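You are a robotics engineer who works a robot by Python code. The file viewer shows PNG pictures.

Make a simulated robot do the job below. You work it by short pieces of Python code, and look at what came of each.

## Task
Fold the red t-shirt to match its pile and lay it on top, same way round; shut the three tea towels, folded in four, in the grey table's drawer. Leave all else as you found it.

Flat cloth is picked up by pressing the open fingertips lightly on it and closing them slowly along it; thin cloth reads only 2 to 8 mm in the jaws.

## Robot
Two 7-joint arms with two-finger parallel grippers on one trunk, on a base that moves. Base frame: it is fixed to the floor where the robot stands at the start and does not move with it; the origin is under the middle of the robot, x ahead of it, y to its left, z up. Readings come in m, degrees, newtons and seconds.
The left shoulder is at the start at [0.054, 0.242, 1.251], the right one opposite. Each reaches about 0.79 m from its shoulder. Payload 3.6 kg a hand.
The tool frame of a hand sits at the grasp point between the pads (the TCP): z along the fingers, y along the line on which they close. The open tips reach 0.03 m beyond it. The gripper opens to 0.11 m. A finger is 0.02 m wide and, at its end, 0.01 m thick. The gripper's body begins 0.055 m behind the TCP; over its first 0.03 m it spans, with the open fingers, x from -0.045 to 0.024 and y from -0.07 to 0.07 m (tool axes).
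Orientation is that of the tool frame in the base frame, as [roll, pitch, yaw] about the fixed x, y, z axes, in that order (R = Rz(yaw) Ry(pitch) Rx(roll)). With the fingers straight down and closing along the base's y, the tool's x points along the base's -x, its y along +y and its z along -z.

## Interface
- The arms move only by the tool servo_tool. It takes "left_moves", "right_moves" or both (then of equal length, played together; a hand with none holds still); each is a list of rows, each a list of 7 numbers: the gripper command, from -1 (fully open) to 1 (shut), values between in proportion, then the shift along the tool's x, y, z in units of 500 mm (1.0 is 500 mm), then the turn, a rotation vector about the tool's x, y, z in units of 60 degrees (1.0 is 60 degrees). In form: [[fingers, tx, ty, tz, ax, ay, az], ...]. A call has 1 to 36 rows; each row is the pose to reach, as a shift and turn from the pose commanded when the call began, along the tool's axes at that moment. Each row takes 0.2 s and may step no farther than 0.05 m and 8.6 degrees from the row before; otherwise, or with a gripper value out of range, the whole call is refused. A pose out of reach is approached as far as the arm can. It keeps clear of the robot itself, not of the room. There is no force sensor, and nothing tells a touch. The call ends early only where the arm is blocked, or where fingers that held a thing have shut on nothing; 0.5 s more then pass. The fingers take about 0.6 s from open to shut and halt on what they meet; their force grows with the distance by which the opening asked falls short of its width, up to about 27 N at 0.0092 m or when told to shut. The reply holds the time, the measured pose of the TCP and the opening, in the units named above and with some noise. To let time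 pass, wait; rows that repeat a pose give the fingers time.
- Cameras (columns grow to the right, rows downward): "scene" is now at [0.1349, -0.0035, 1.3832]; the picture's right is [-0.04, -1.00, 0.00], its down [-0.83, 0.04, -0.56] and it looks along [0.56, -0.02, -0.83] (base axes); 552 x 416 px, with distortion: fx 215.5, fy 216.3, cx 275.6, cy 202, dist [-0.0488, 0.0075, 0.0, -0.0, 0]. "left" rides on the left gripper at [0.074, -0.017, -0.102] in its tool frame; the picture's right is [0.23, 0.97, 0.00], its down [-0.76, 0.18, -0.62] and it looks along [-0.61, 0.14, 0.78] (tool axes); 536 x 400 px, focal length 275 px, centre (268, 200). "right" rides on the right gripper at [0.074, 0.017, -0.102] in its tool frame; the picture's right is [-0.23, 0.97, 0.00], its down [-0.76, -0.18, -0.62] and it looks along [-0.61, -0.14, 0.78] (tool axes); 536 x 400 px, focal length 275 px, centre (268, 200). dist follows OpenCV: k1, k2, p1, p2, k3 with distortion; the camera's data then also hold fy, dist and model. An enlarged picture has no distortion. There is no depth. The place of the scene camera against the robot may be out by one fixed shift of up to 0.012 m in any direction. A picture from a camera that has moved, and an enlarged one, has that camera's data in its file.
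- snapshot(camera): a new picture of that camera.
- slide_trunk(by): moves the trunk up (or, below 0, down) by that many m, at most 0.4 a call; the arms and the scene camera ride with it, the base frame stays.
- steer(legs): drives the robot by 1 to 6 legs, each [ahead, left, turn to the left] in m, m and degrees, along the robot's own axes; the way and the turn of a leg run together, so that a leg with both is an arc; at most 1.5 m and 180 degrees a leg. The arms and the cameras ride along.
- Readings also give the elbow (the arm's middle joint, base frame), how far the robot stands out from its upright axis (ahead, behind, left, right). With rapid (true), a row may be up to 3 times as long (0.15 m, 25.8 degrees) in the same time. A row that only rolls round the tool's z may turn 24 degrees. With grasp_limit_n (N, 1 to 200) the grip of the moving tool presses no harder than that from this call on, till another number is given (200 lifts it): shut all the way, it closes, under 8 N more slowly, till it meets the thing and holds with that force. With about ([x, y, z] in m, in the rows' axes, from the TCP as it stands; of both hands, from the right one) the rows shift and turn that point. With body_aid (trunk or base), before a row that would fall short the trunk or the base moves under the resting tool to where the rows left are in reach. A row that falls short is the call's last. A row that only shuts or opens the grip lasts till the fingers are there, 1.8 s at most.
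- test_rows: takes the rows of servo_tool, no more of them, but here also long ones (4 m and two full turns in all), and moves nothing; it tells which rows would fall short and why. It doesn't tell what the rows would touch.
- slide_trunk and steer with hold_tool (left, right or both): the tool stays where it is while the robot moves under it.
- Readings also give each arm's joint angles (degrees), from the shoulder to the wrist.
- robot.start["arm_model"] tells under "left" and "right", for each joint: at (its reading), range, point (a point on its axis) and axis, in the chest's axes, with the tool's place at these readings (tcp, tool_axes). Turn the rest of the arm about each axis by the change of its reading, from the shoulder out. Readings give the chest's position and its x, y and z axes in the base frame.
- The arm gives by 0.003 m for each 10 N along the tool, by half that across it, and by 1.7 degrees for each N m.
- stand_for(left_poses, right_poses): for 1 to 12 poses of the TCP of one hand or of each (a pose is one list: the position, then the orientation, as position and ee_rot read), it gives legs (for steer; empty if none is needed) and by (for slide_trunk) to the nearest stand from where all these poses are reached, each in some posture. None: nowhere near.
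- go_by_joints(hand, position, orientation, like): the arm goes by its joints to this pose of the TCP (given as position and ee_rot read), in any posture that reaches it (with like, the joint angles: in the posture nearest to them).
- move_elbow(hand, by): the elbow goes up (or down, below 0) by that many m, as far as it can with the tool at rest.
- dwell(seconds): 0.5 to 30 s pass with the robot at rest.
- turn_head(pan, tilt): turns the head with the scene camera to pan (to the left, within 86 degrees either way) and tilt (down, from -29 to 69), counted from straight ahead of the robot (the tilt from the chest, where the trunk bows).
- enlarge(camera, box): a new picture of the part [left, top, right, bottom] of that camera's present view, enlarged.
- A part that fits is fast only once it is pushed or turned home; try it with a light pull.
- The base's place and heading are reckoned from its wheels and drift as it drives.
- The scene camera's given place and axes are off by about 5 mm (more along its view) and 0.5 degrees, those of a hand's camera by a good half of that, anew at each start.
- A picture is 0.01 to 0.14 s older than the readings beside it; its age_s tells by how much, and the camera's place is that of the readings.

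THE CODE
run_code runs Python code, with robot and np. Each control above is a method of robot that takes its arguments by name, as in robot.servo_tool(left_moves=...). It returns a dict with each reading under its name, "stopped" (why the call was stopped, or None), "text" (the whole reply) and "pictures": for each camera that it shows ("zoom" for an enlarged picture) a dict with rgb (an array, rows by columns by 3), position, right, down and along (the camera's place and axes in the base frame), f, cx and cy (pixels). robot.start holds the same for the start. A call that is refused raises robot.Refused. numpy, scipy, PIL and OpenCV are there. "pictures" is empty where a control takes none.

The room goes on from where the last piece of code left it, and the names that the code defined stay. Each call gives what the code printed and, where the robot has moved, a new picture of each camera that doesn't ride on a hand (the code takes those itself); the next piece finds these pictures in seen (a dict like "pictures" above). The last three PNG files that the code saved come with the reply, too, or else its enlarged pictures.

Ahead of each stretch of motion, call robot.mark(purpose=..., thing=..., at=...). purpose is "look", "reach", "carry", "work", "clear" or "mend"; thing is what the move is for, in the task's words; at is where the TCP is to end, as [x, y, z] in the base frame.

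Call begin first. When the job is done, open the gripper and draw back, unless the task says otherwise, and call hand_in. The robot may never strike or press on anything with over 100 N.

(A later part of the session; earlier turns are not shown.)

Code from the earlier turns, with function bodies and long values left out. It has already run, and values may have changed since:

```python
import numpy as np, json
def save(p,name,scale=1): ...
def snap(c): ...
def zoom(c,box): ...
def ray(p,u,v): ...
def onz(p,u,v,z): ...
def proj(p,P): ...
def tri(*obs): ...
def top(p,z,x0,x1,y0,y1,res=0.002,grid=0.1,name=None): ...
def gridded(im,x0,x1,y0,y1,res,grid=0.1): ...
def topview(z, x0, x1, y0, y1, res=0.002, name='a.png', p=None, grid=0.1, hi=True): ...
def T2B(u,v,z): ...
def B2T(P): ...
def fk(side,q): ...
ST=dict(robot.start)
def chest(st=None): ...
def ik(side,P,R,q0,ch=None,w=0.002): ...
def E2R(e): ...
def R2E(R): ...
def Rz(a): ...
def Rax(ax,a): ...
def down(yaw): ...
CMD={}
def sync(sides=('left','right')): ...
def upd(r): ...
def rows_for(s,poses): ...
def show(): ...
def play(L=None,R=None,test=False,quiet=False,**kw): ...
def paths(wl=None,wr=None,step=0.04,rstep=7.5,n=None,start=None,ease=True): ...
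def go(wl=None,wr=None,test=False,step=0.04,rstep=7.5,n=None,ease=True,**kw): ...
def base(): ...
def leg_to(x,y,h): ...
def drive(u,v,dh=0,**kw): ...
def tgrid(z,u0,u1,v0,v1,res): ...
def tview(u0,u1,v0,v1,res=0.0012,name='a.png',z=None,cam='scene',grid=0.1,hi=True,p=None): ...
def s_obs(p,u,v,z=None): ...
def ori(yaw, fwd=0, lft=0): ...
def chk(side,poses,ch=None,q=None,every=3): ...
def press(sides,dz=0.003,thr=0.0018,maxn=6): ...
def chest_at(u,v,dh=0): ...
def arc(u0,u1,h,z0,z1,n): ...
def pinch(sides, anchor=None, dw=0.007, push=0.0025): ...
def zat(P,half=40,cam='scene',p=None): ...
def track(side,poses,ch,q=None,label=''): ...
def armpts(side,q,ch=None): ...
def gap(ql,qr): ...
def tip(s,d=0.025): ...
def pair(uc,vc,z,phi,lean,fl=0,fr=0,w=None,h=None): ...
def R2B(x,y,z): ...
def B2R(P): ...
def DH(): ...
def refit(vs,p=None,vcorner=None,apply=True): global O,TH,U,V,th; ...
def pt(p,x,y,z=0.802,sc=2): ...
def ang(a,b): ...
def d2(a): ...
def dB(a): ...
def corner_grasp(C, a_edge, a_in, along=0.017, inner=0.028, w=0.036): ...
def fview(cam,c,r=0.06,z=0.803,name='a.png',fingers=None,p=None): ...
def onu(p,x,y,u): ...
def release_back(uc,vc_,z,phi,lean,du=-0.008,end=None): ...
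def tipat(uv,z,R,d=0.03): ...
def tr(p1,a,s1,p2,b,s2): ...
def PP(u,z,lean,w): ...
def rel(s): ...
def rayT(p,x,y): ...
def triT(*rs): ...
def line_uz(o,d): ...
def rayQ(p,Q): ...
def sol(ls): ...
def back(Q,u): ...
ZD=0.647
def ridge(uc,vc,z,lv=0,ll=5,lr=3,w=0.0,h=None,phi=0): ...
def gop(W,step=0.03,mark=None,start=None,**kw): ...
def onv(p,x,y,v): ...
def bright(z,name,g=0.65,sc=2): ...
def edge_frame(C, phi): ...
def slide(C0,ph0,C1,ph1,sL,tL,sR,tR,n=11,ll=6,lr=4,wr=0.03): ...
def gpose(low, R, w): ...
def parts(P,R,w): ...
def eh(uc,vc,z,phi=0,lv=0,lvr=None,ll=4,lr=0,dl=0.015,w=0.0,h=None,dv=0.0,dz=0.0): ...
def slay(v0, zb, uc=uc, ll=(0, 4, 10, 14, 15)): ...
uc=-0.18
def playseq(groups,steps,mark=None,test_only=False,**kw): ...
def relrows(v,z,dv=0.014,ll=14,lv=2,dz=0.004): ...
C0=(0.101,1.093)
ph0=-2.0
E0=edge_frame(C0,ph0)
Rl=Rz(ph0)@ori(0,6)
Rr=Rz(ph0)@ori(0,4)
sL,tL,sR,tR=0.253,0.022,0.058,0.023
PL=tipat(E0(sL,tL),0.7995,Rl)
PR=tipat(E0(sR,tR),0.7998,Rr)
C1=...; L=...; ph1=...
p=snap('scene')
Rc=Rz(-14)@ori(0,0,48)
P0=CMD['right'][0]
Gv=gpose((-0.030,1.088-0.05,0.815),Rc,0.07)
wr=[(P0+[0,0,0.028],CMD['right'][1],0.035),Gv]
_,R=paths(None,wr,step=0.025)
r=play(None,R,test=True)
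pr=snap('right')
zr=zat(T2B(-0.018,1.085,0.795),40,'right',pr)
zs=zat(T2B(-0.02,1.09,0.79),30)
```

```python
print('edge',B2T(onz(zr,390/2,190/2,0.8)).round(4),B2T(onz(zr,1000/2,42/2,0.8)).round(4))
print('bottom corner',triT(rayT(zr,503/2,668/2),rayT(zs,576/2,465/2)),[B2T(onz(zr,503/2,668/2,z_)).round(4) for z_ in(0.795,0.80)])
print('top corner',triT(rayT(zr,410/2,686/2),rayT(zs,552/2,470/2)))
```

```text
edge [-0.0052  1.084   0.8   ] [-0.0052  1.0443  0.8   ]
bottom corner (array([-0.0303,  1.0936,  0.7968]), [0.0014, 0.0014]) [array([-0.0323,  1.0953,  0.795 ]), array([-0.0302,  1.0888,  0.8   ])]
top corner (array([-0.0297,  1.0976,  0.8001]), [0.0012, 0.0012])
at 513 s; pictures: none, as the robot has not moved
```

```python
def scoop(vcn,uedge,zc,Rc):
    f_=Rc[:,2];vt=vcn+0.023;u0=uedge-0.014
    G0=gpose((u0,vt,zc-0.029),Rc,0.075);Gp=(G0[0]-0.04*f_,Rc,0.075)
    _,Ra=paths(None,[Gp,G0],step=0.018)
    low=np.array([u0+0.0065,vt+0.001,0.8135])
    _,Rb=paths(None,[gpose((u0,vt,0.795),Rc,0.06),gpose((u0+0.001,vt+0.001,0.8125),Rc,0.046),gpose(low,Rc,0.036)],step=0.014,start={'right':list(Ra[-1])})
    g=gpose(low,Rc,0.005)
    return Ra+Rb,[gpose(low,Rc,0.025),gpose(low,Rc,0.014),(g[0],Rc,0.004),(g[0],Rc,0.0),(g[0],Rc,0.0)]
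Ra,Rb=scoop(1.092,-0.0052,0.797,Rc)
r=play(None,Ra+Rb,test=True)
if 'every row' in r['text']: play(None,Ra+Rb)
zr=zoom('right',[200,90,360,230]);bright(zr,'z.png',0.8);save(zat(T2B(-0.02,1.09,0.82),45),'s.png',2)
for s in('left','right'): print(s,B2T(tip(s)).round(4))
print(np.linalg.norm(tip('left')-tip('right')))
```

```text
every row is in reach
left B [0.9553 0.5494 0.835 ] T [0.2098 1.0457 0.835 ] rot [-179.9, -5.9, -31.0] w 0.0034 err [-0.4 -0.2  0.2] q [89.5, 8.5, -89.7, 63.7, 104.2, -98.4, -74.9]
right B [0.7451 0.6495 0.8351] T [-0.0176  1.096   0.8351] rot [-132.1, -0.1, -26.9] w 0.0025 err [ 0.1 -0.  -0.3] q [71.4, 42.9, -83.8, 110.2, -92.1, 62.9, 12.1]
left [0.2126 1.0452 0.81  ]
right [-0.0132  1.114   0.8187]
0.2361748117402435
at 517 s; pictures: scene, z.png, s.png
```

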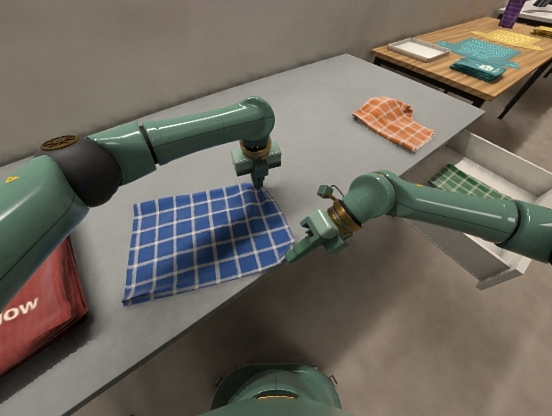

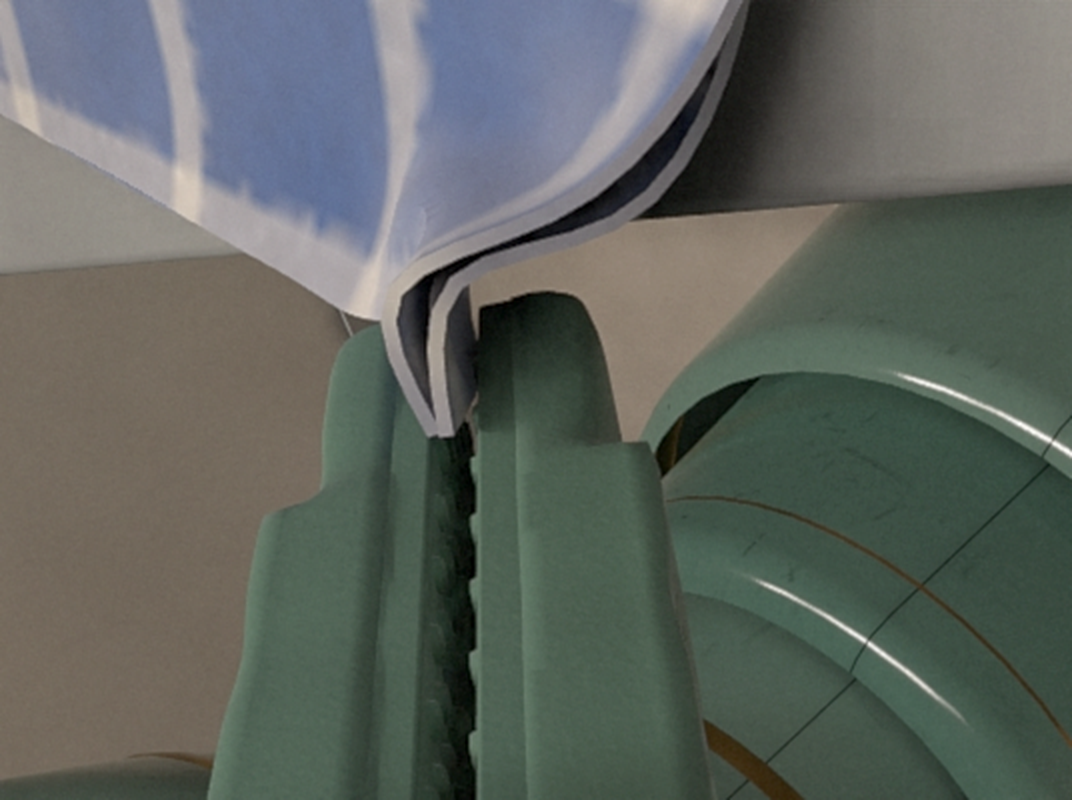

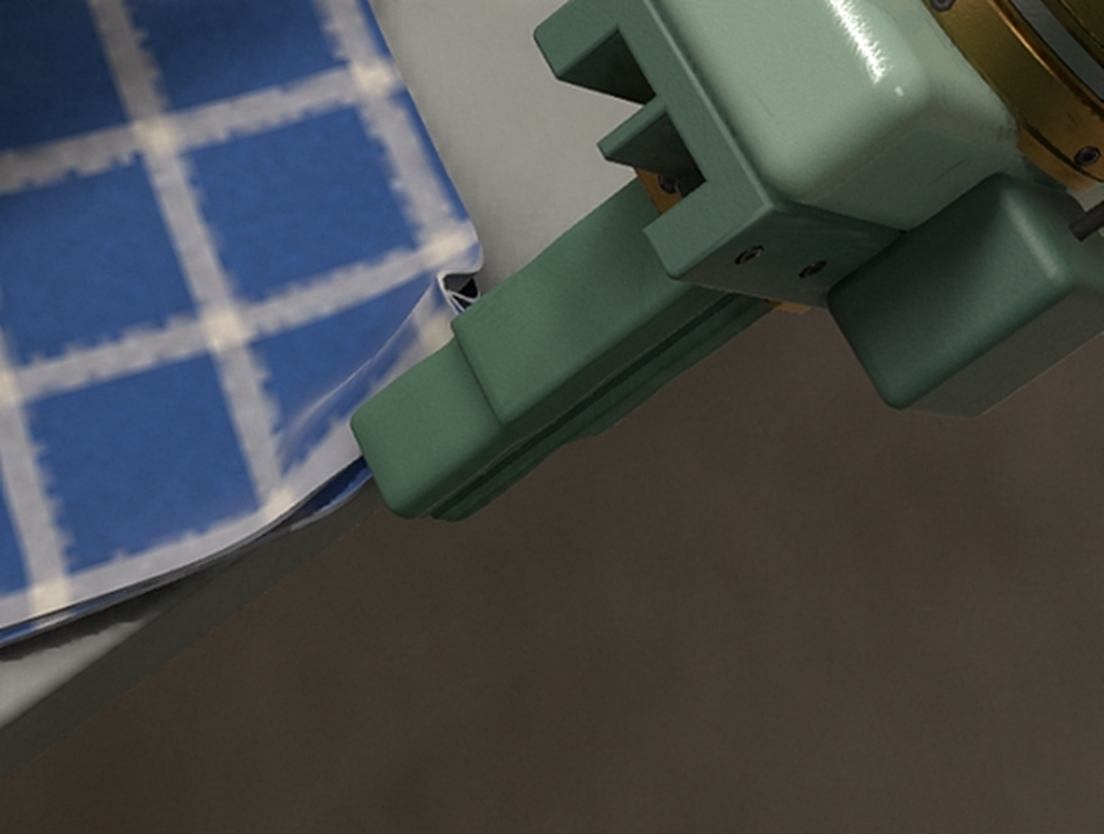

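```python
robot.mark(purpose='mend',thing='blue tea towel',at=[float(x) for x in gpose((-0.019,1.118,0.794),Rc,0.005)[0]])
R=[gpose((-0.015,1.116,0.812),Rc,0.014),gpose((-0.019,1.116,0.806),Rc,0.03),gpose((-0.0195,1.116,0.796),Rc,0.04),gpose((-0.019,1.117,0.788),Rc,0.042)]
play(None,R)
zr=zoom('right',[200,90,360,230]);bright(zr,'z.png',0.8);save(zat(T2B(-0.02,1.09,0.81),45),'s.png',2)
```

```text
left B [0.9552 0.5493 0.835 ] T [0.2097 1.0456 0.835 ] rot [-179.9, -5.8, -31.0] w 0.0034 err [-0.5 -0.3  0.2] q [89.5, 8.5, -89.7, 63.7, 104.2, -98.4, -74.9]
right B [0.7447 0.6629 0.8235] T [-0.021   1.109   0.8235] rot [-132.1, 0.0, -26.9] w 0.0426 err [ 0.  -0.  -0.2] q [69.9, 41.9, -84.8, 110.8, -94.1, 60.9, 14.1]
at 518 s; pictures: scene, z.png, s.png
```

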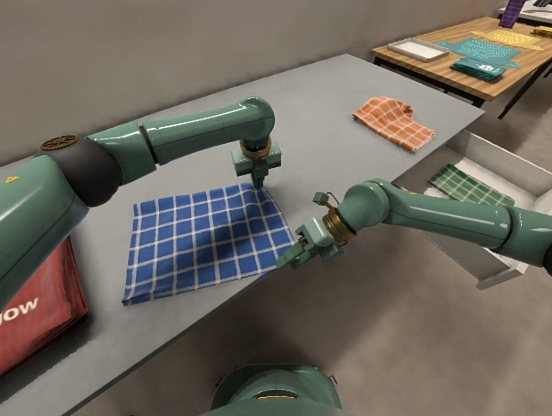

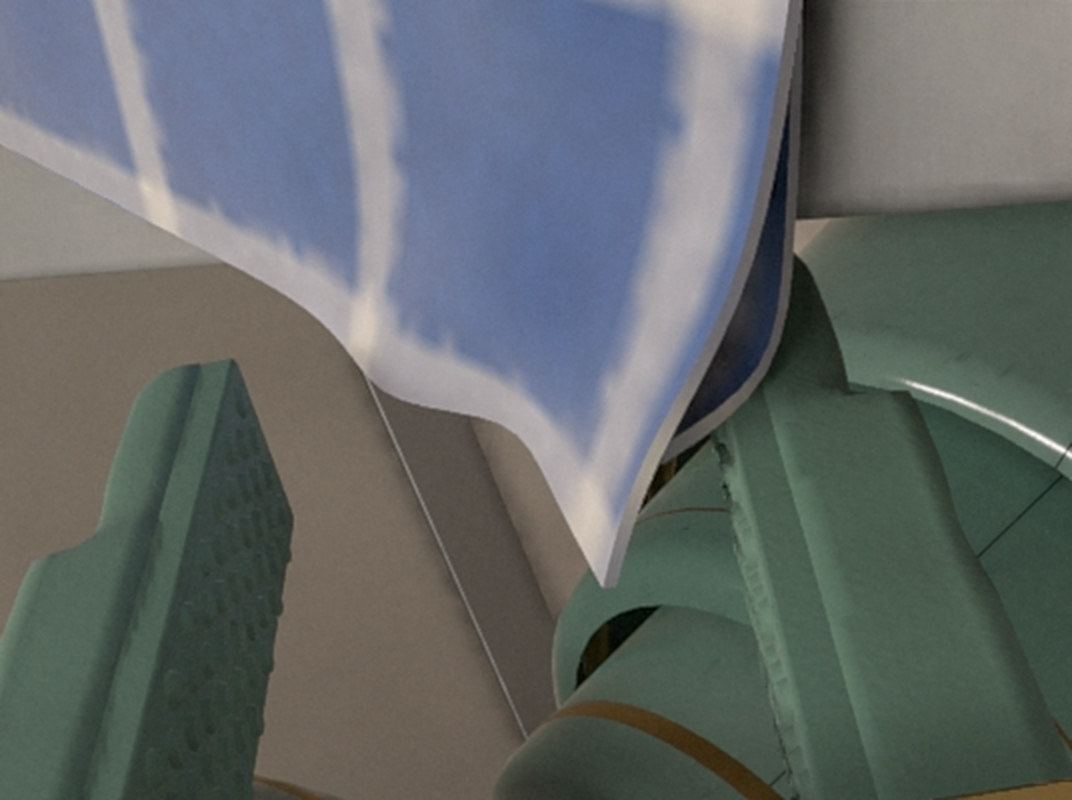

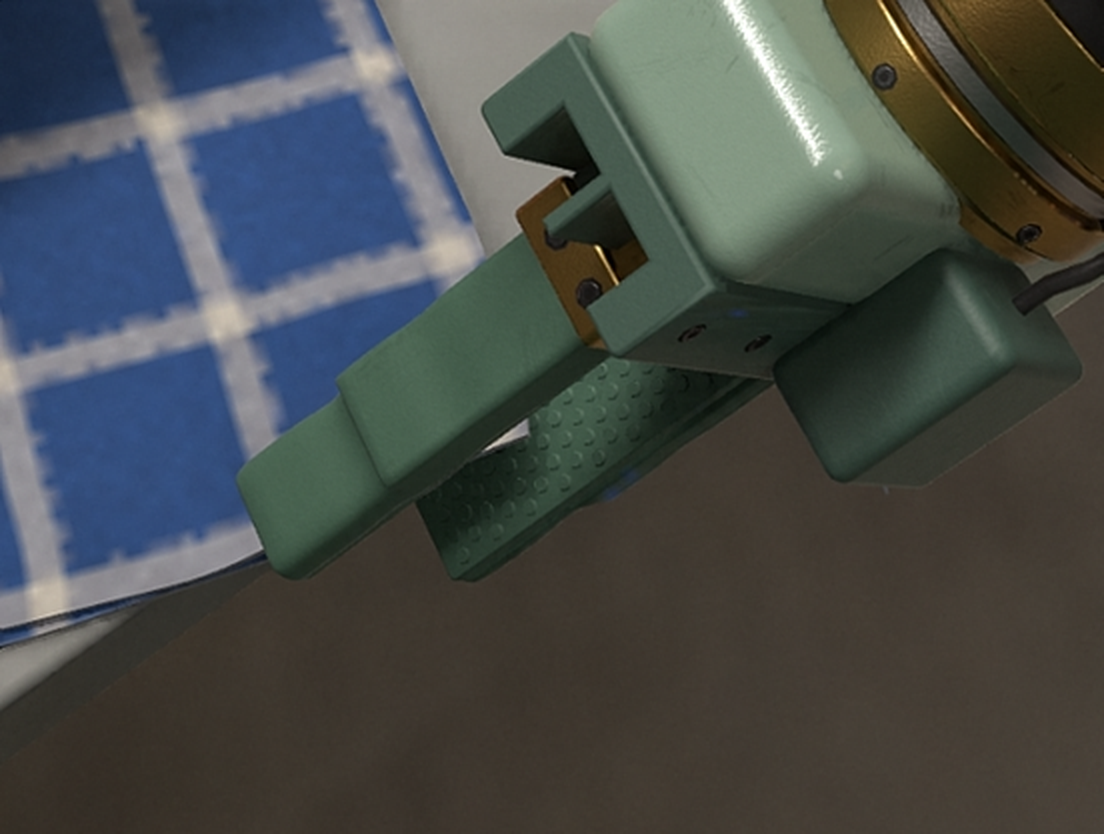

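```python
PLn=CMD['left'][0]-0.014*dB(ph1)
L=[(CMD['left'][0],CMD['left'][1],0.0)]*2+[(CMD['left'][0]+(PLn-CMD['left'][0])*t,CMD['left'][1],0.0) for t in(0.3,0.7,1.0)]
R=[gpose((-0.0195,1.117,0.776),Rc,0.058),gpose((-0.0195,1.118,0.765),Rc,0.075)];R+=[R[-1]]*3
play(L,R)
zr=zoom('right',[200,90,360,230]);bright(zr,'z.png',0.8);zs=zat(T2B(-0.02,1.09,0.81),60);save(zs,'s.png',2)
```

```text
left B [0.9438 0.5566 0.8354] T [0.1969 1.0501 0.8354] rot [-179.9, -5.8, -31.0] w 0.0034 err [ 0.1 -0.2  0.6] q [89.5, 9.5, -90.3, 67.9, 104.3, -98.9, -71.5]
right B [0.7496 0.6738 0.813 ] T [-0.0186  1.1207  0.813 ] rot [-132.1, 0.0, -26.9] w 0.0754 err [ 0.2 -0.   0.1] q [68.8, 40.1, -85.6, 110.2, -95.8, 59.4, 15.6]
at 519 s; pictures: scene, z.png, s.png
```

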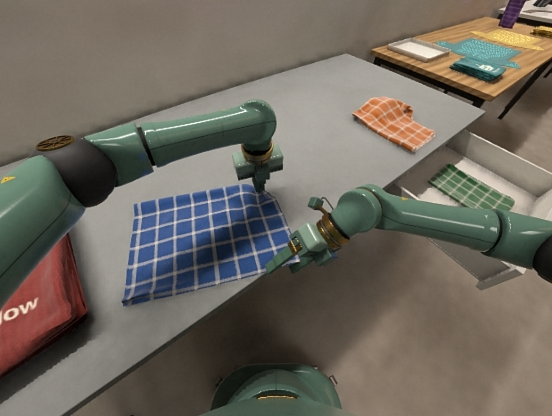

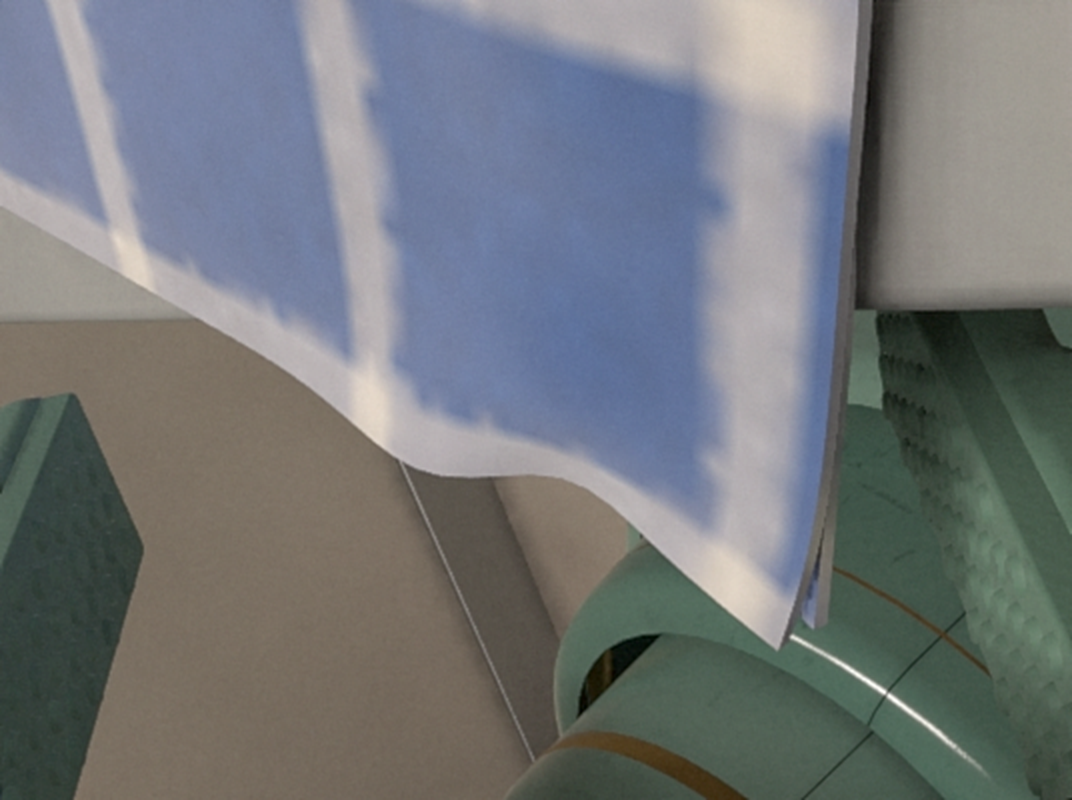

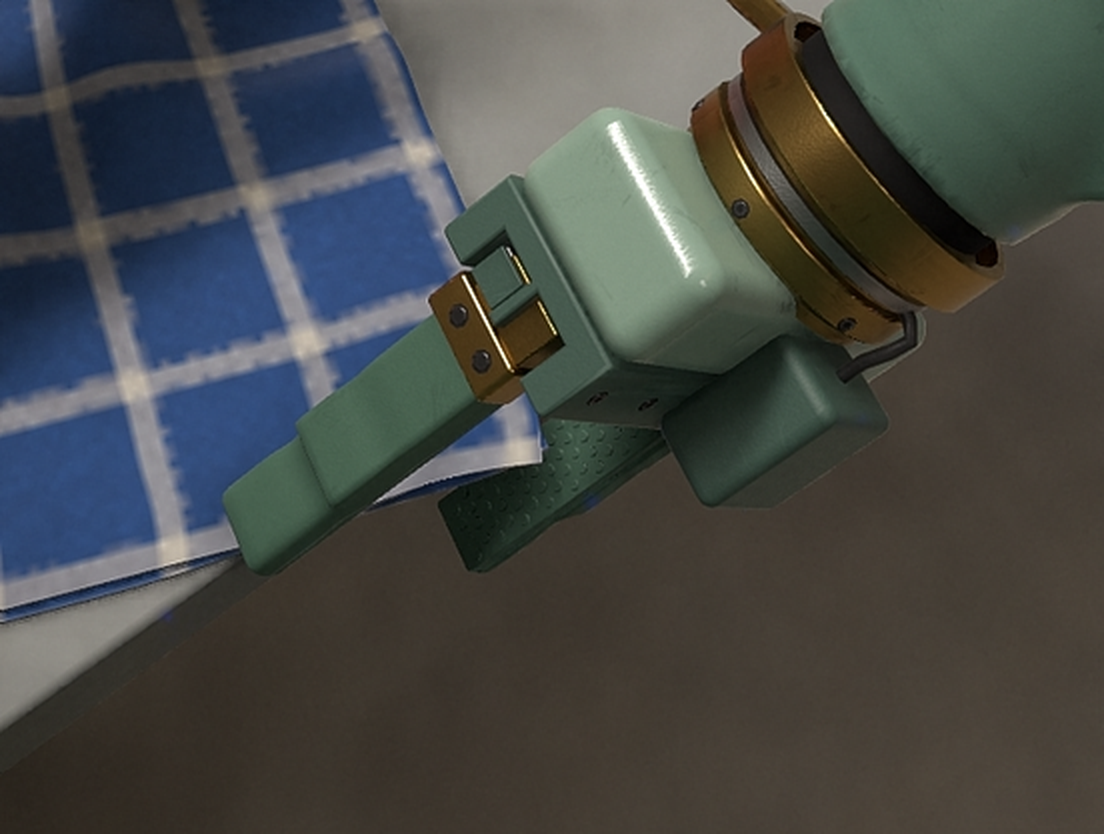

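```python
print('edge',B2T(onz(zr,860/2,308/2,0.8)).round(4),B2T(onz(zr,1030/2,310/2,0.8)).round(4),B2T(onz(zr,100/2,320/2,0.8)).round(4))
print('bottom',[B2T(onz(zr,820/2,624/2,z_)).round(4) for z_ in(0.795,0.80,0.805)],'top',triT(rayT(zr,780/2,648/2),rayT(zs,541/2,461/2)))
print(parts(*CMD['right']))
```

```text
edge [-0.0035  1.0842  0.8   ] [-0.0038  1.0721  0.8   ] [-0.0033  1.2042  0.8   ]
bottom [array([-0.034 ,  1.1029,  0.795 ]), array([-0.0296,  1.0971,  0.8   ]), array([-0.0253,  1.0914,  0.805 ])] top (array([-0.0281,  1.0974,  0.8046]), [0.0008, 0.0008])
{'lowtip': [-0.01, 1.116, 0.765], 'lowtip_out': [-0.011, 1.109, 0.758], 'lowbase': [-0.025, 1.044, 0.804], 'uptip': [-0.007, 1.167, 0.821], 'body': [-0.017, 1.03, 0.798], 'body2': [-0.022, 1.008, 0.818], 'cam': [0.038, 1.006, 0.875]}
at 519 s; pictures: none, as the robot has not moved
```

```python
Rc2=Rz(-4)@ori(0,0,44);Rm=Rz(-9)@ori(0,0,46)
R=[gpose((-0.018,1.118,0.767),Rm,0.075),gpose((-0.0168,1.118,0.769),Rc2,0.075),gpose((-0.0165,1.118,0.778),Rc2,0.058),gpose((-0.0165,1.118,0.786),Rc2,0.042),gpose((-0.0165,1.118,0.79),Rc2,0.028),gpose((-0.0165,1.119,0.793),Rc2,0.016)]
g=gpose((-0.0165,1.119,0.795),Rc2,0.005);R+=[(g[0],Rc2,0.004),(g[0],Rc2,0.0),(g[0],Rc2,0.0)]
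for x in R[:7]: print(parts(*x)['body'],parts(*x)['lowtip'],parts(*x)['uptip'])
r=play(None,R,test=True)
if 'every row' in r['text']: play(None,R)
zr=zoom('right',[200,90,360,230]);bright(zr,'z.png',0.8);zs=zat(T2B(-0.02,1.09,0.81),45);save(zs,'s.png',2)
```

```text
[-0.007, 1.032, 0.803] [-0.008, 1.116, 0.767] [-0.01, 1.169, 0.821]
[0.001, 1.034, 0.808] [-0.007, 1.117, 0.769] [-0.013, 1.172, 0.821]
[0.001, 1.028, 0.811] [-0.007, 1.117, 0.778] [-0.014, 1.16, 0.818]
[0.001, 1.022, 0.813] [-0.007, 1.117, 0.786] [-0.014, 1.148, 0.815]
[0.001, 1.017, 0.812] [-0.007, 1.117, 0.79] [-0.015, 1.138, 0.809]
[0.0, 1.014, 0.811] [-0.007, 1.118, 0.793] [-0.016, 1.13, 0.804]
[-0.0, 1.01, 0.809] [-0.006, 1.119, 0.795] [-0.016, 1.122, 0.798]
every row is in reach
left B [0.9433 0.5569 0.8356] T [0.1964 1.0503 0.8356] rot [-179.9, -5.9, -31.0] w 0.0034 err [-0.4  0.1  0.8] q [90.6, 9.6, -91.9, 68.2, 105.2, -97.8, -71.5]
right B [0.745  0.6539 0.8189] T [-0.0186  1.1003  0.8189] rot [-136.0, -0.1, -16.8] w 0.0027 err [-0.7  0.5  0.6] q [74.7, 38.2, -87.8, 105.3, -92.9, 70.0, 2.1]
at 522 s; pictures: scene, z.png, s.png
```

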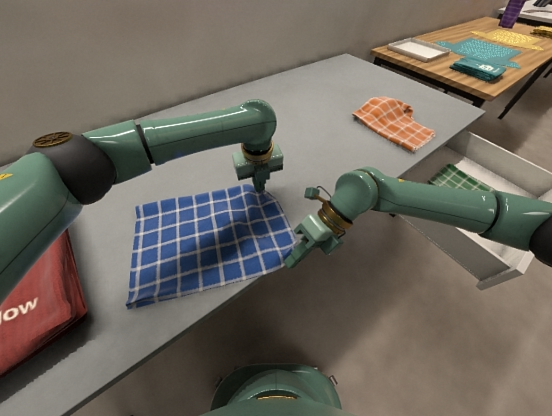

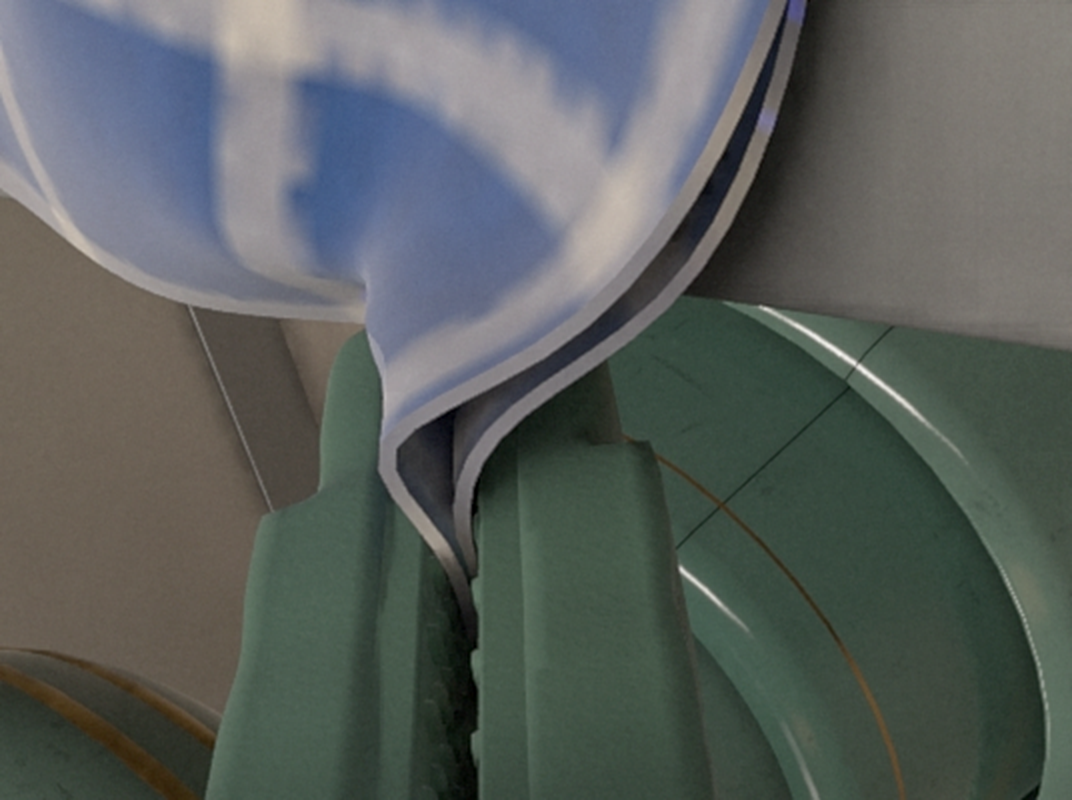

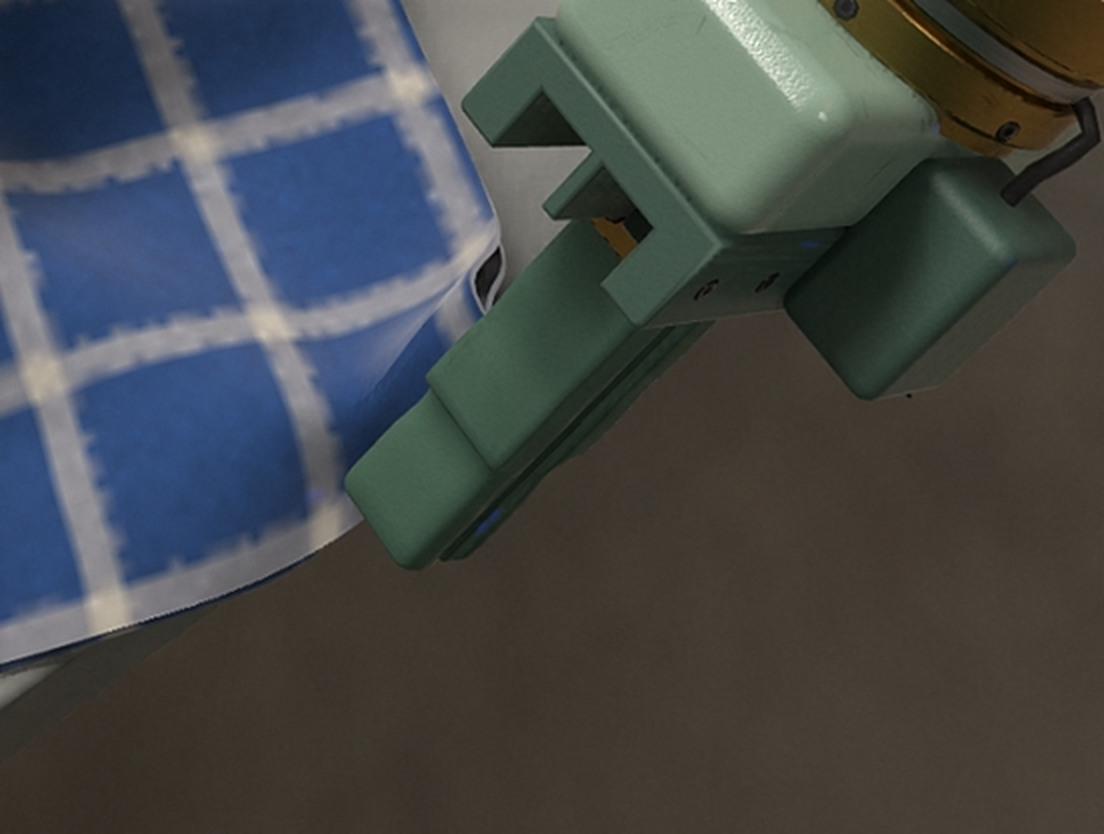

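```python
he=0.121
W=[eh(0.10,1.095,0.875,-12,0,32,6,0,0.004,h=0.118),eh(0.125,1.14,1.02,0,-2,5,6,0,0.006),eh(0.135,1.135,1.16,20,-14,-14,4,0,0.006),eh(0.115,1.065,1.235,46,-28,-28,0,0,0.006)]
L,R=paths([x[0] for x in W],[x[1] for x in W],step=0.03)
r=play(L,R,test=True)
if 'every row' in r['text']:
    robot.mark(purpose='carry',thing='blue tea towel',at=[float(x) for x in W[-1][1][0]])
    play(L,R)
p=snap('scene');save(p,'s.png',2);save(snap('left'),'l.png',2);save(snap('right'),'r.png',2)
```

```text
every row is in reach
left B [0.9641 0.6631 1.252 ] T [0.1928 1.1585 1.252 ] rot [151.8, 0.1, 32.9] w 0.0034 err [0.2 0.2 0.2] q [145.1, 30.7, -94.1, 92.1, 140.7, -109.8, 0.1]
right B [0.7596 0.5343 1.2574] T [0.0224 0.987  1.2574] rot [151.9, 0.0, 33.1] w 0.0027 err [0.1 0.9 0.3] q [153.4, 26.7, -100.1, 95.4, -107.1, 112.8, -53.8]
at 527 s; pictures: scene, s.png, l.png, r.png
```

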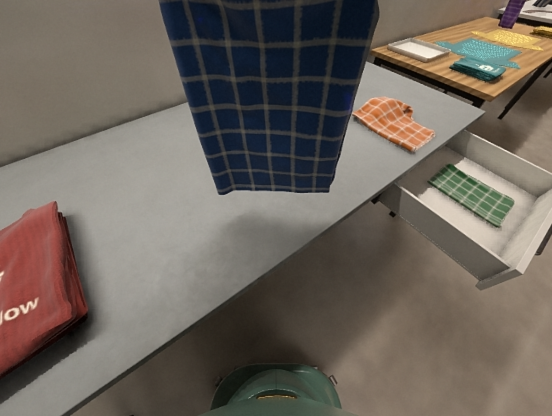

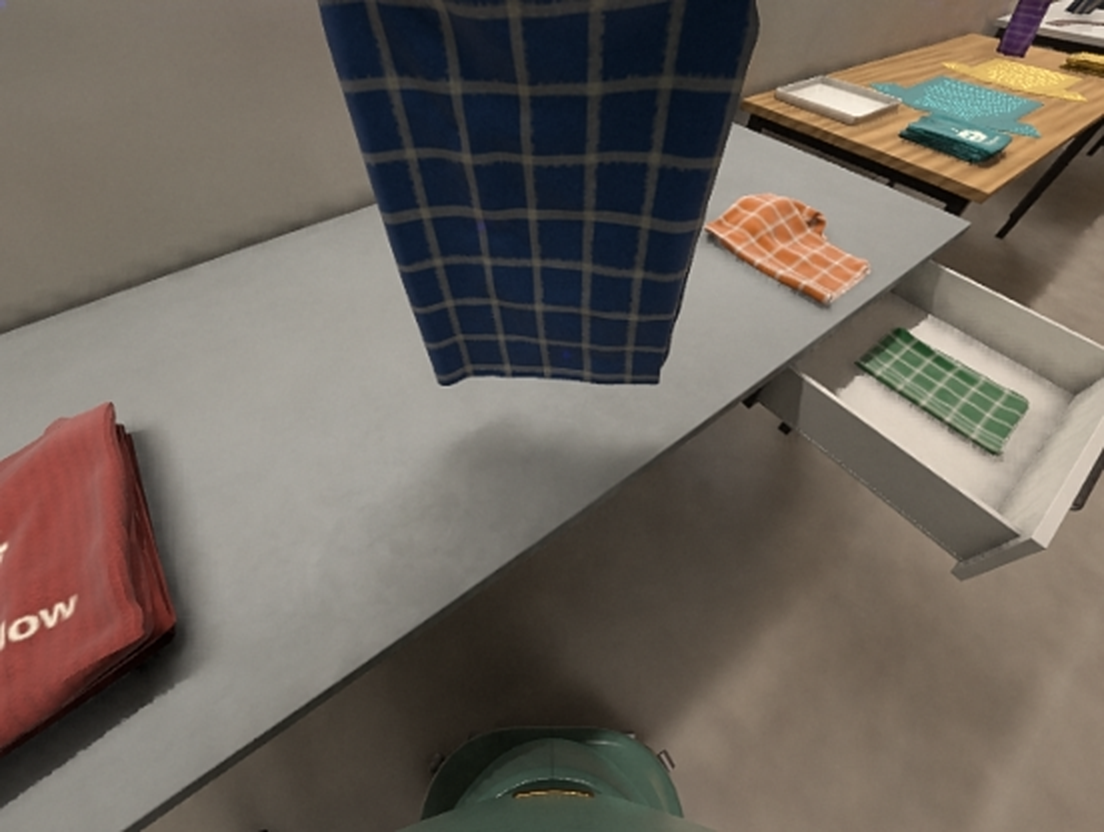

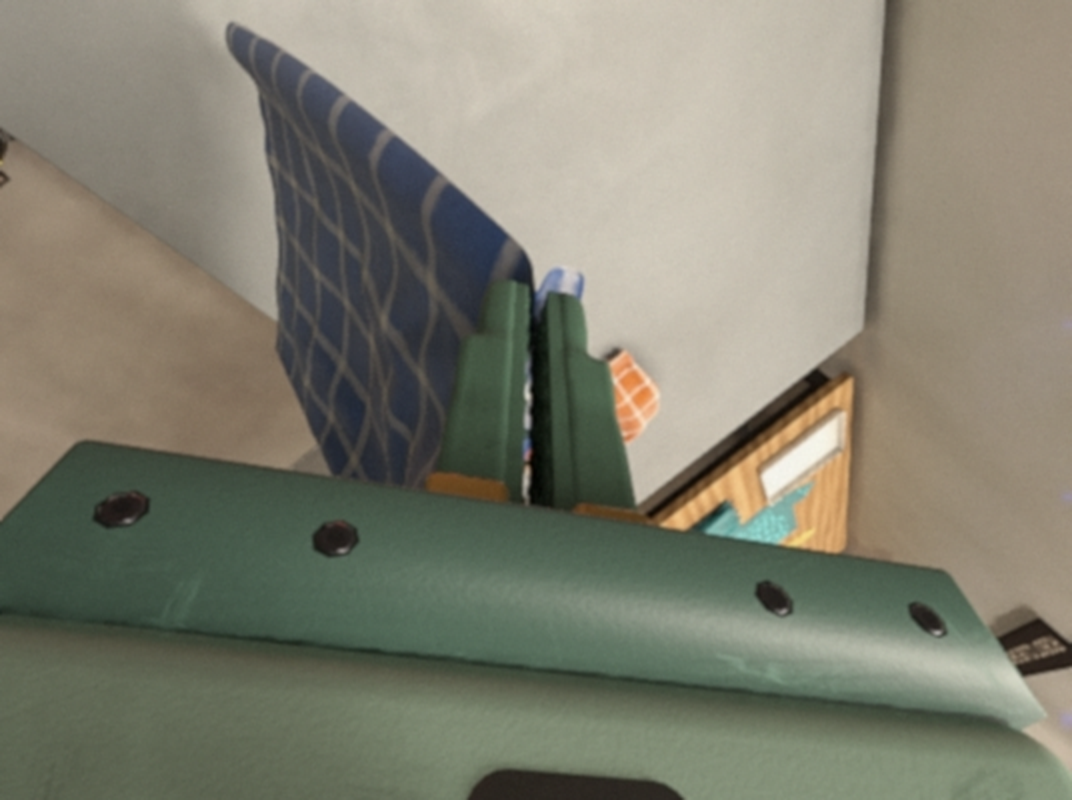

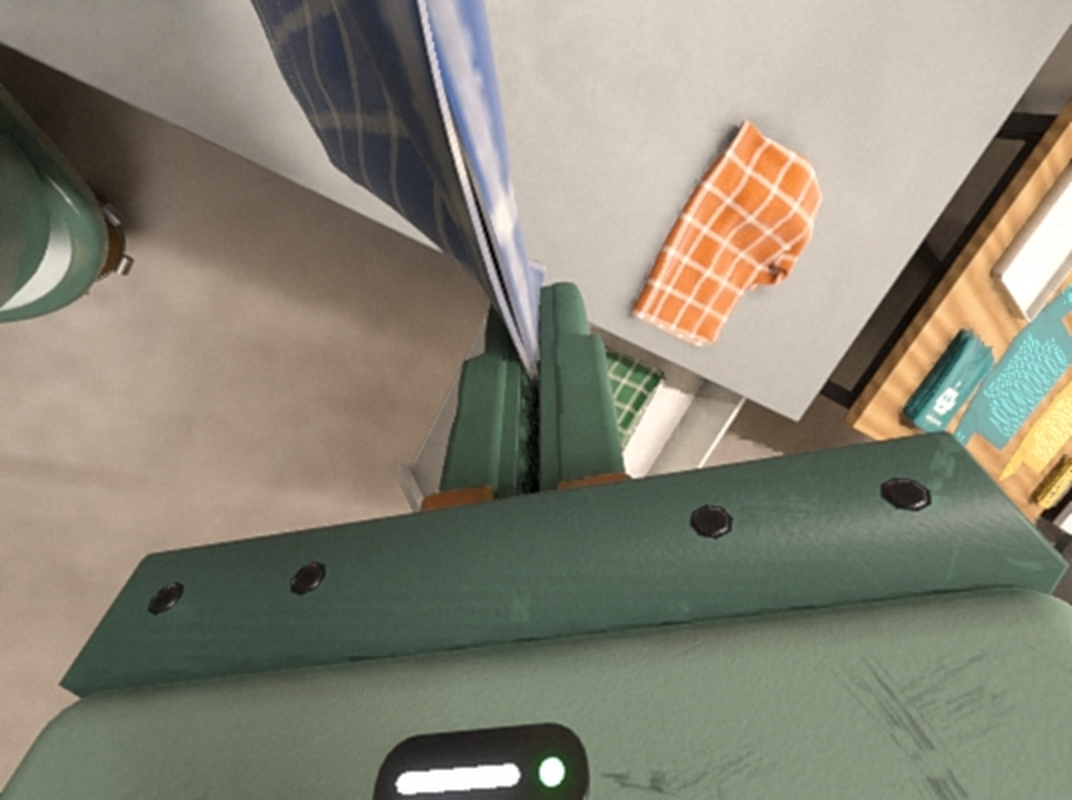

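```python
robot.mark(purpose='carry',thing='blue tea towel',at=[float(x) for x in T2B(-0.30,0.468,0.70)])
drive(-0.242,1.01,-87)
p=snap('scene');save(p,'s.png',2)
refit([0.45,0.5,0.55,0.6,0.65,0.7,0.75,0.8,0.85,0.9],p)
tview(-0.45,0.15,0.0,0.8,0.0009,name='a.png',p=p,z=0.765,grid=0.05);show();print(B2T([base()[0],base()[1],0]),DH())
```

```text
leg [  0.353  -0.121 -50.781] stopped None base T [-0.246  1.011  0.   ] dh -89.6
edge fit: u0 -0.0155, turn -0.89 deg, n 10/10, res 0.0002
left B [0.5116 0.0833 1.2514] T [-0.1101  0.4902  1.2514] rot [151.9, 0.2, -20.2] w 0.0034 err [0. 0. 0.] q [145.1, 30.8, -94.1, 92.2, 140.8, -109.7, 0.1]
right B [0.2854 0.1698 1.2566] T [-0.3504  0.5199  1.2566] rot [152.0, 0.0, -20.0] w 0.0027 err [0. 0. 0.] q [153.4, 26.7, -100.1, 95.4, -107.0, 112.8, -53.8]
[-0.24613936  1.007246    0.        ] -88.72644137198583
at 534 s; pictures: scene, s.png, a.png
```

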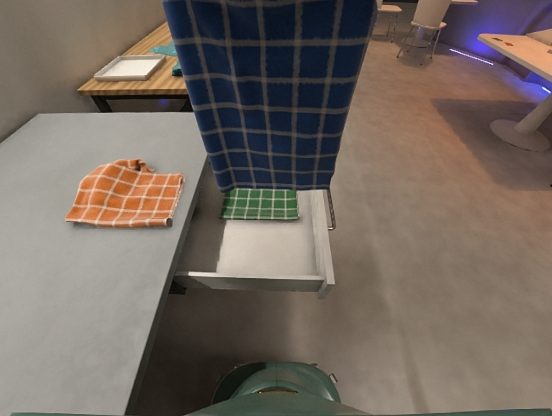

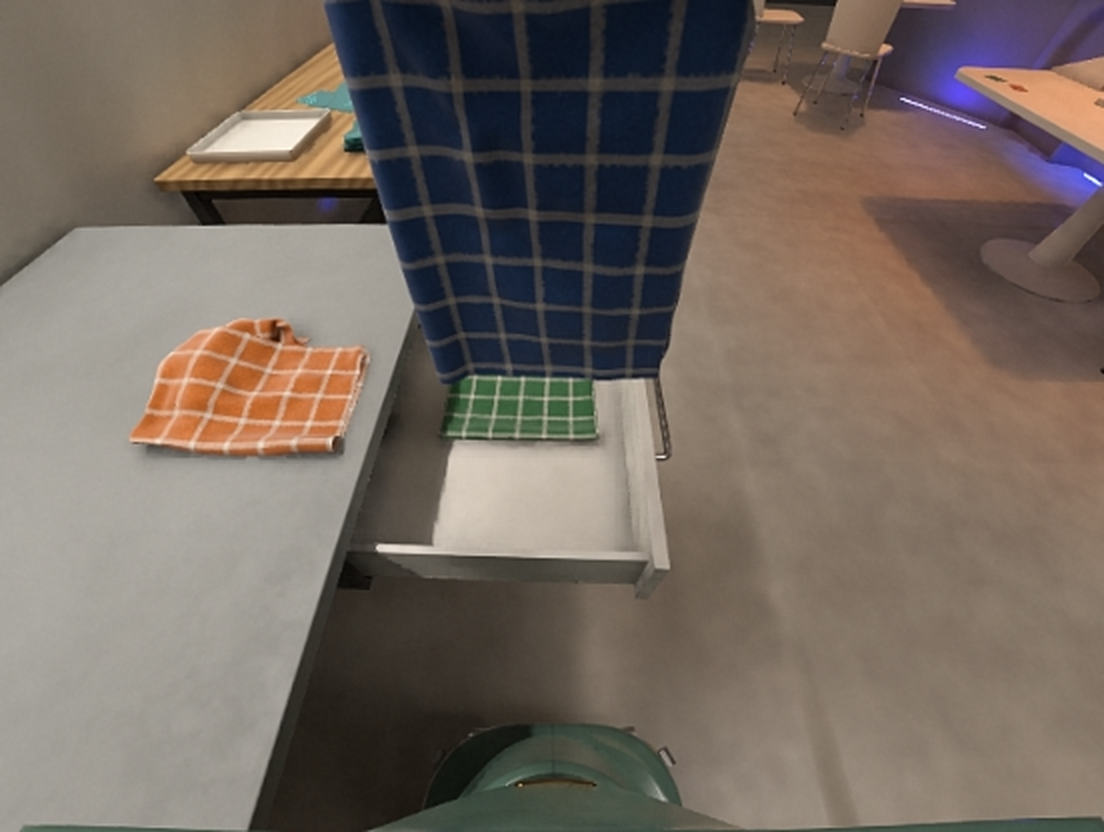

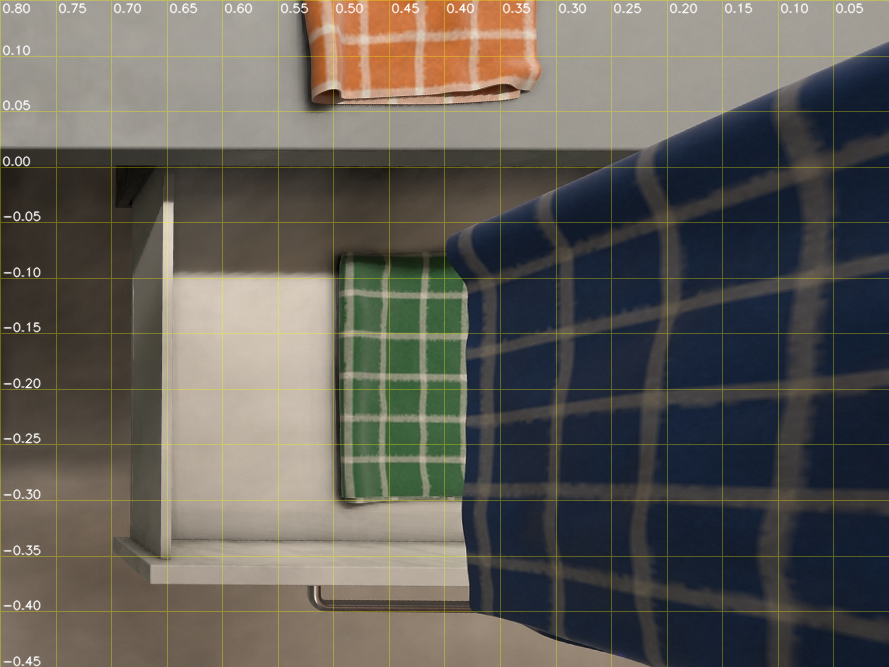

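```python
print('green fold',B2T(onz(p,445/2,436/2,0.652)).round(3),B2T(onz(p,597/2,438/2,0.652)).round(3))
v0=0.44;zb=ZD
A=[eh(uc,v0-0.02,zb+0.46,0,-28,ll=0,dl=0.006),eh(uc,v0-0.06,zb+0.385,0,-30,ll=0,dl=0.006)]
B=[eh(uc,v0+0.02,zb+0.328,0,-24,ll=0,dl=0.006),eh(uc,v0+0.12,zb+0.272,0,-14,ll=0,dl=0.006),eh(uc,v0+0.195,zb+0.195,0,-6,ll=4,dl=0.006)]
C=[eh(uc,v0+0.16,zb+0.175,0,-2,ll=5,dl=0.004),eh(uc,v0+0.10,zb+0.11,0,4,ll=10,dl=0.0),eh(uc,v0+0.025,zb+0.03,0,8,ll=15,dl=0.0,dv=0.002)]
playseq([A,B,C],[0.028,0.026,0.026],test_only=True)
playseq([A,B],[0.028,0.026],('carry','blue tea towel'))
p=snap('scene');save(p,'s.png',2);tview(-0.40,0.05,0.1,0.7,0.0007,name='a.png',p=p,z=ZD,grid=0.05);pl=snap('left');save(pl,'l.png',2)
```

```text
green fold [-0.052  0.415  0.652] [-0.312  0.414  0.652]
every row is in reach
every row is in reach
left B [0.5957 0.2147 0.8613] T [-0.0599  0.6379  0.8613] rot [173.9, -3.8, -14.0] w 0.0032 err [0.6 0.8 0.5] q [107.8, 44.2, -114.7, 135.2, 99.2, -91.3, 29.0]
right B [0.3617 0.2723 0.8669] T [-0.3009  0.6377  0.8669] rot [173.9, 0.1, -13.9] w 0.0027 err [0.1 0.1 0. ] q [107.6, 21.8, -110.8, 126.7, -128.4, 87.7, -7.7]
at 540 s; pictures: scene, s.png, a.png, l.png
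```

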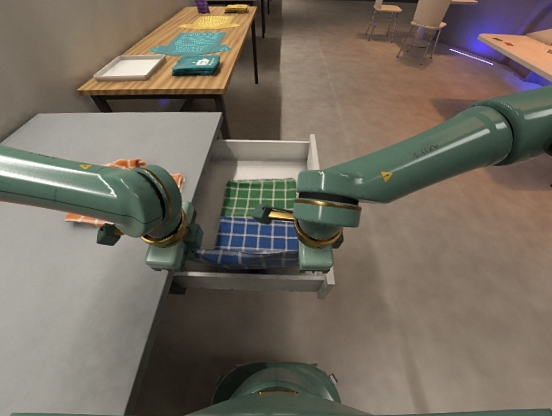

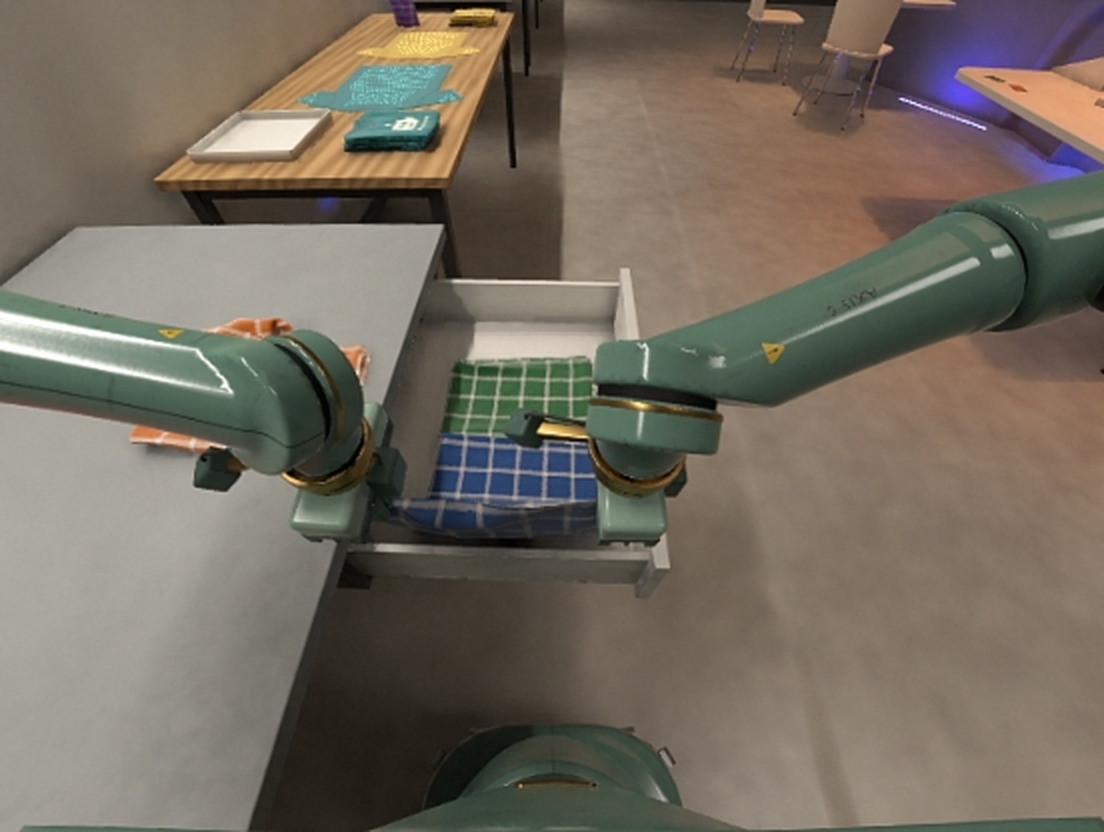

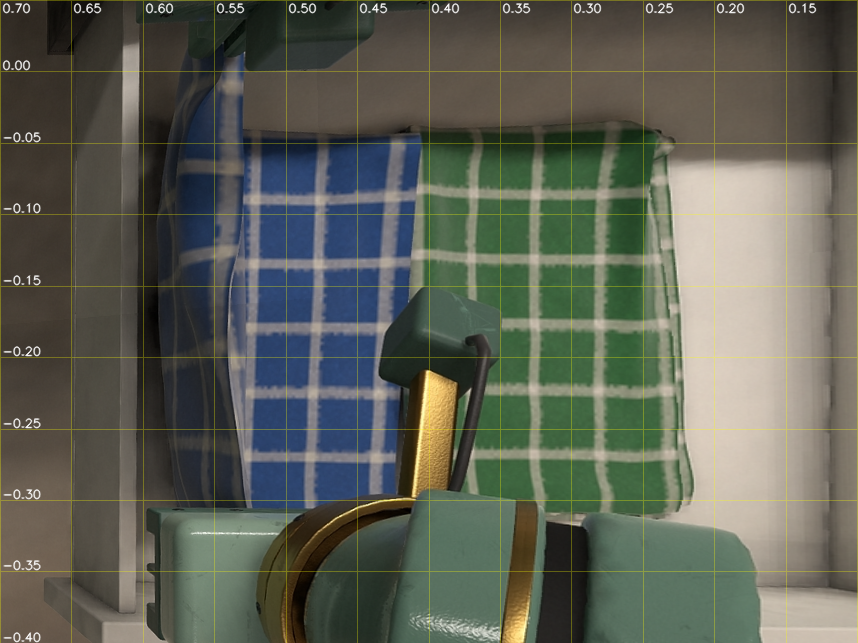

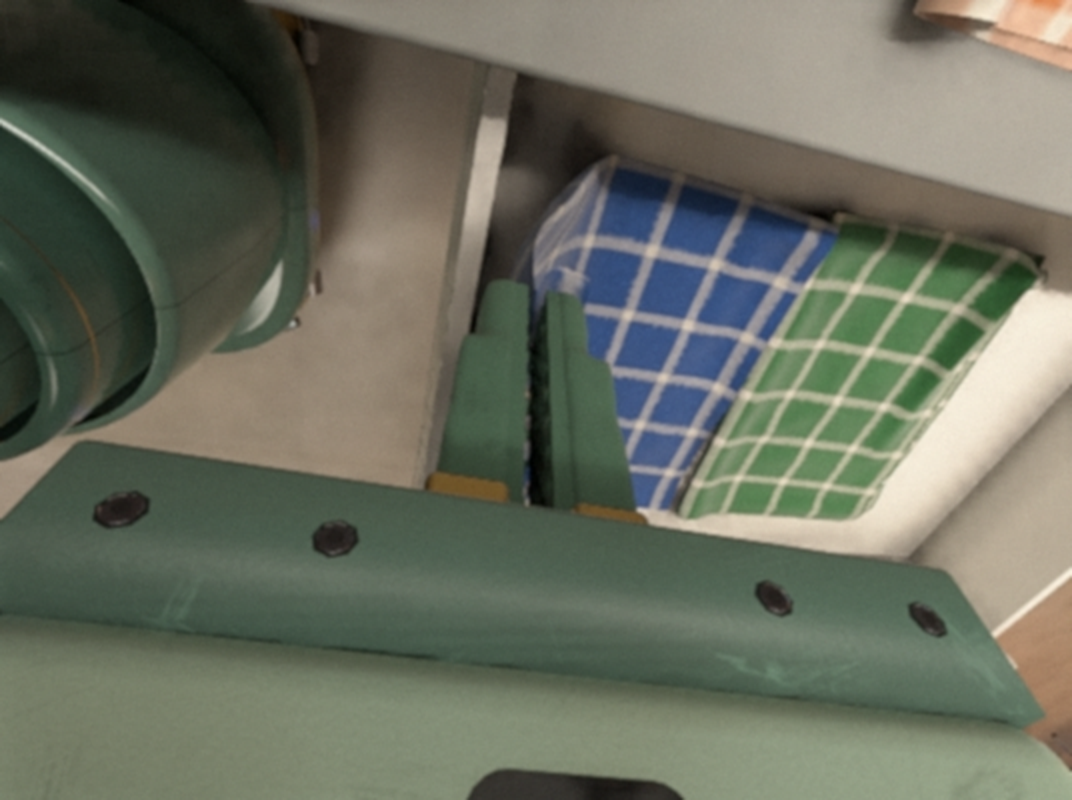

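```python
print([B2T(onz(pl,x/2,y/2,z_)).round(3) for x,y,z_ in((836,232,0.655),(672,508,0.645))])
hem=0.442
D=[eh(uc,v0+0.213,zb+0.193,0,-6,ll=4,dl=0.006)]
C=[eh(uc,v0+0.17,zb+0.175,0,-2,ll=5,dl=0.004),eh(uc,hem+0.11,zb+0.11,0,4,ll=10,dl=0.0),eh(uc,hem+0.04,zb+0.034,0,8,ll=15,dl=0.0,dv=0.0)]
L,R=playseq([D,C],[0.009,0.024],('work','blue tea towel'))
p=snap('scene');tview(-0.40,0.05,0.1,0.7,0.0007,name='a.png',p=p,z=ZD+0.003,grid=0.05);pl2=snap('left');pr2=snap('right');save(pl2,'l.png',2);save(pr2,'r.png',2)
```

```text
[array([-0.058,  0.422,  0.655]), array([-0.316,  0.429,  0.645])]
every row is in reach
left B [0.5531 0.0625 0.7058] T [-0.0648  0.4799  0.7058] rot [-172.0, -14.7, -13.9] w 0.0032 err [0.9 1.2 0.9] q [85.9, 16.1, -112.2, 65.0, 110.7, -91.1, -9.3]
right B [0.3229 0.1184 0.706 ] T [-0.3017  0.479   0.706 ] rot [-172.1, 0.0, -13.7] w 0.0027 err [-0.6  0.6  0.2] q [86.3, 8.3, -112.7, 61.1, -106.7, 77.4, -57.7]
at 545 s; pictures: scene, a.png, l.png, r.png
```

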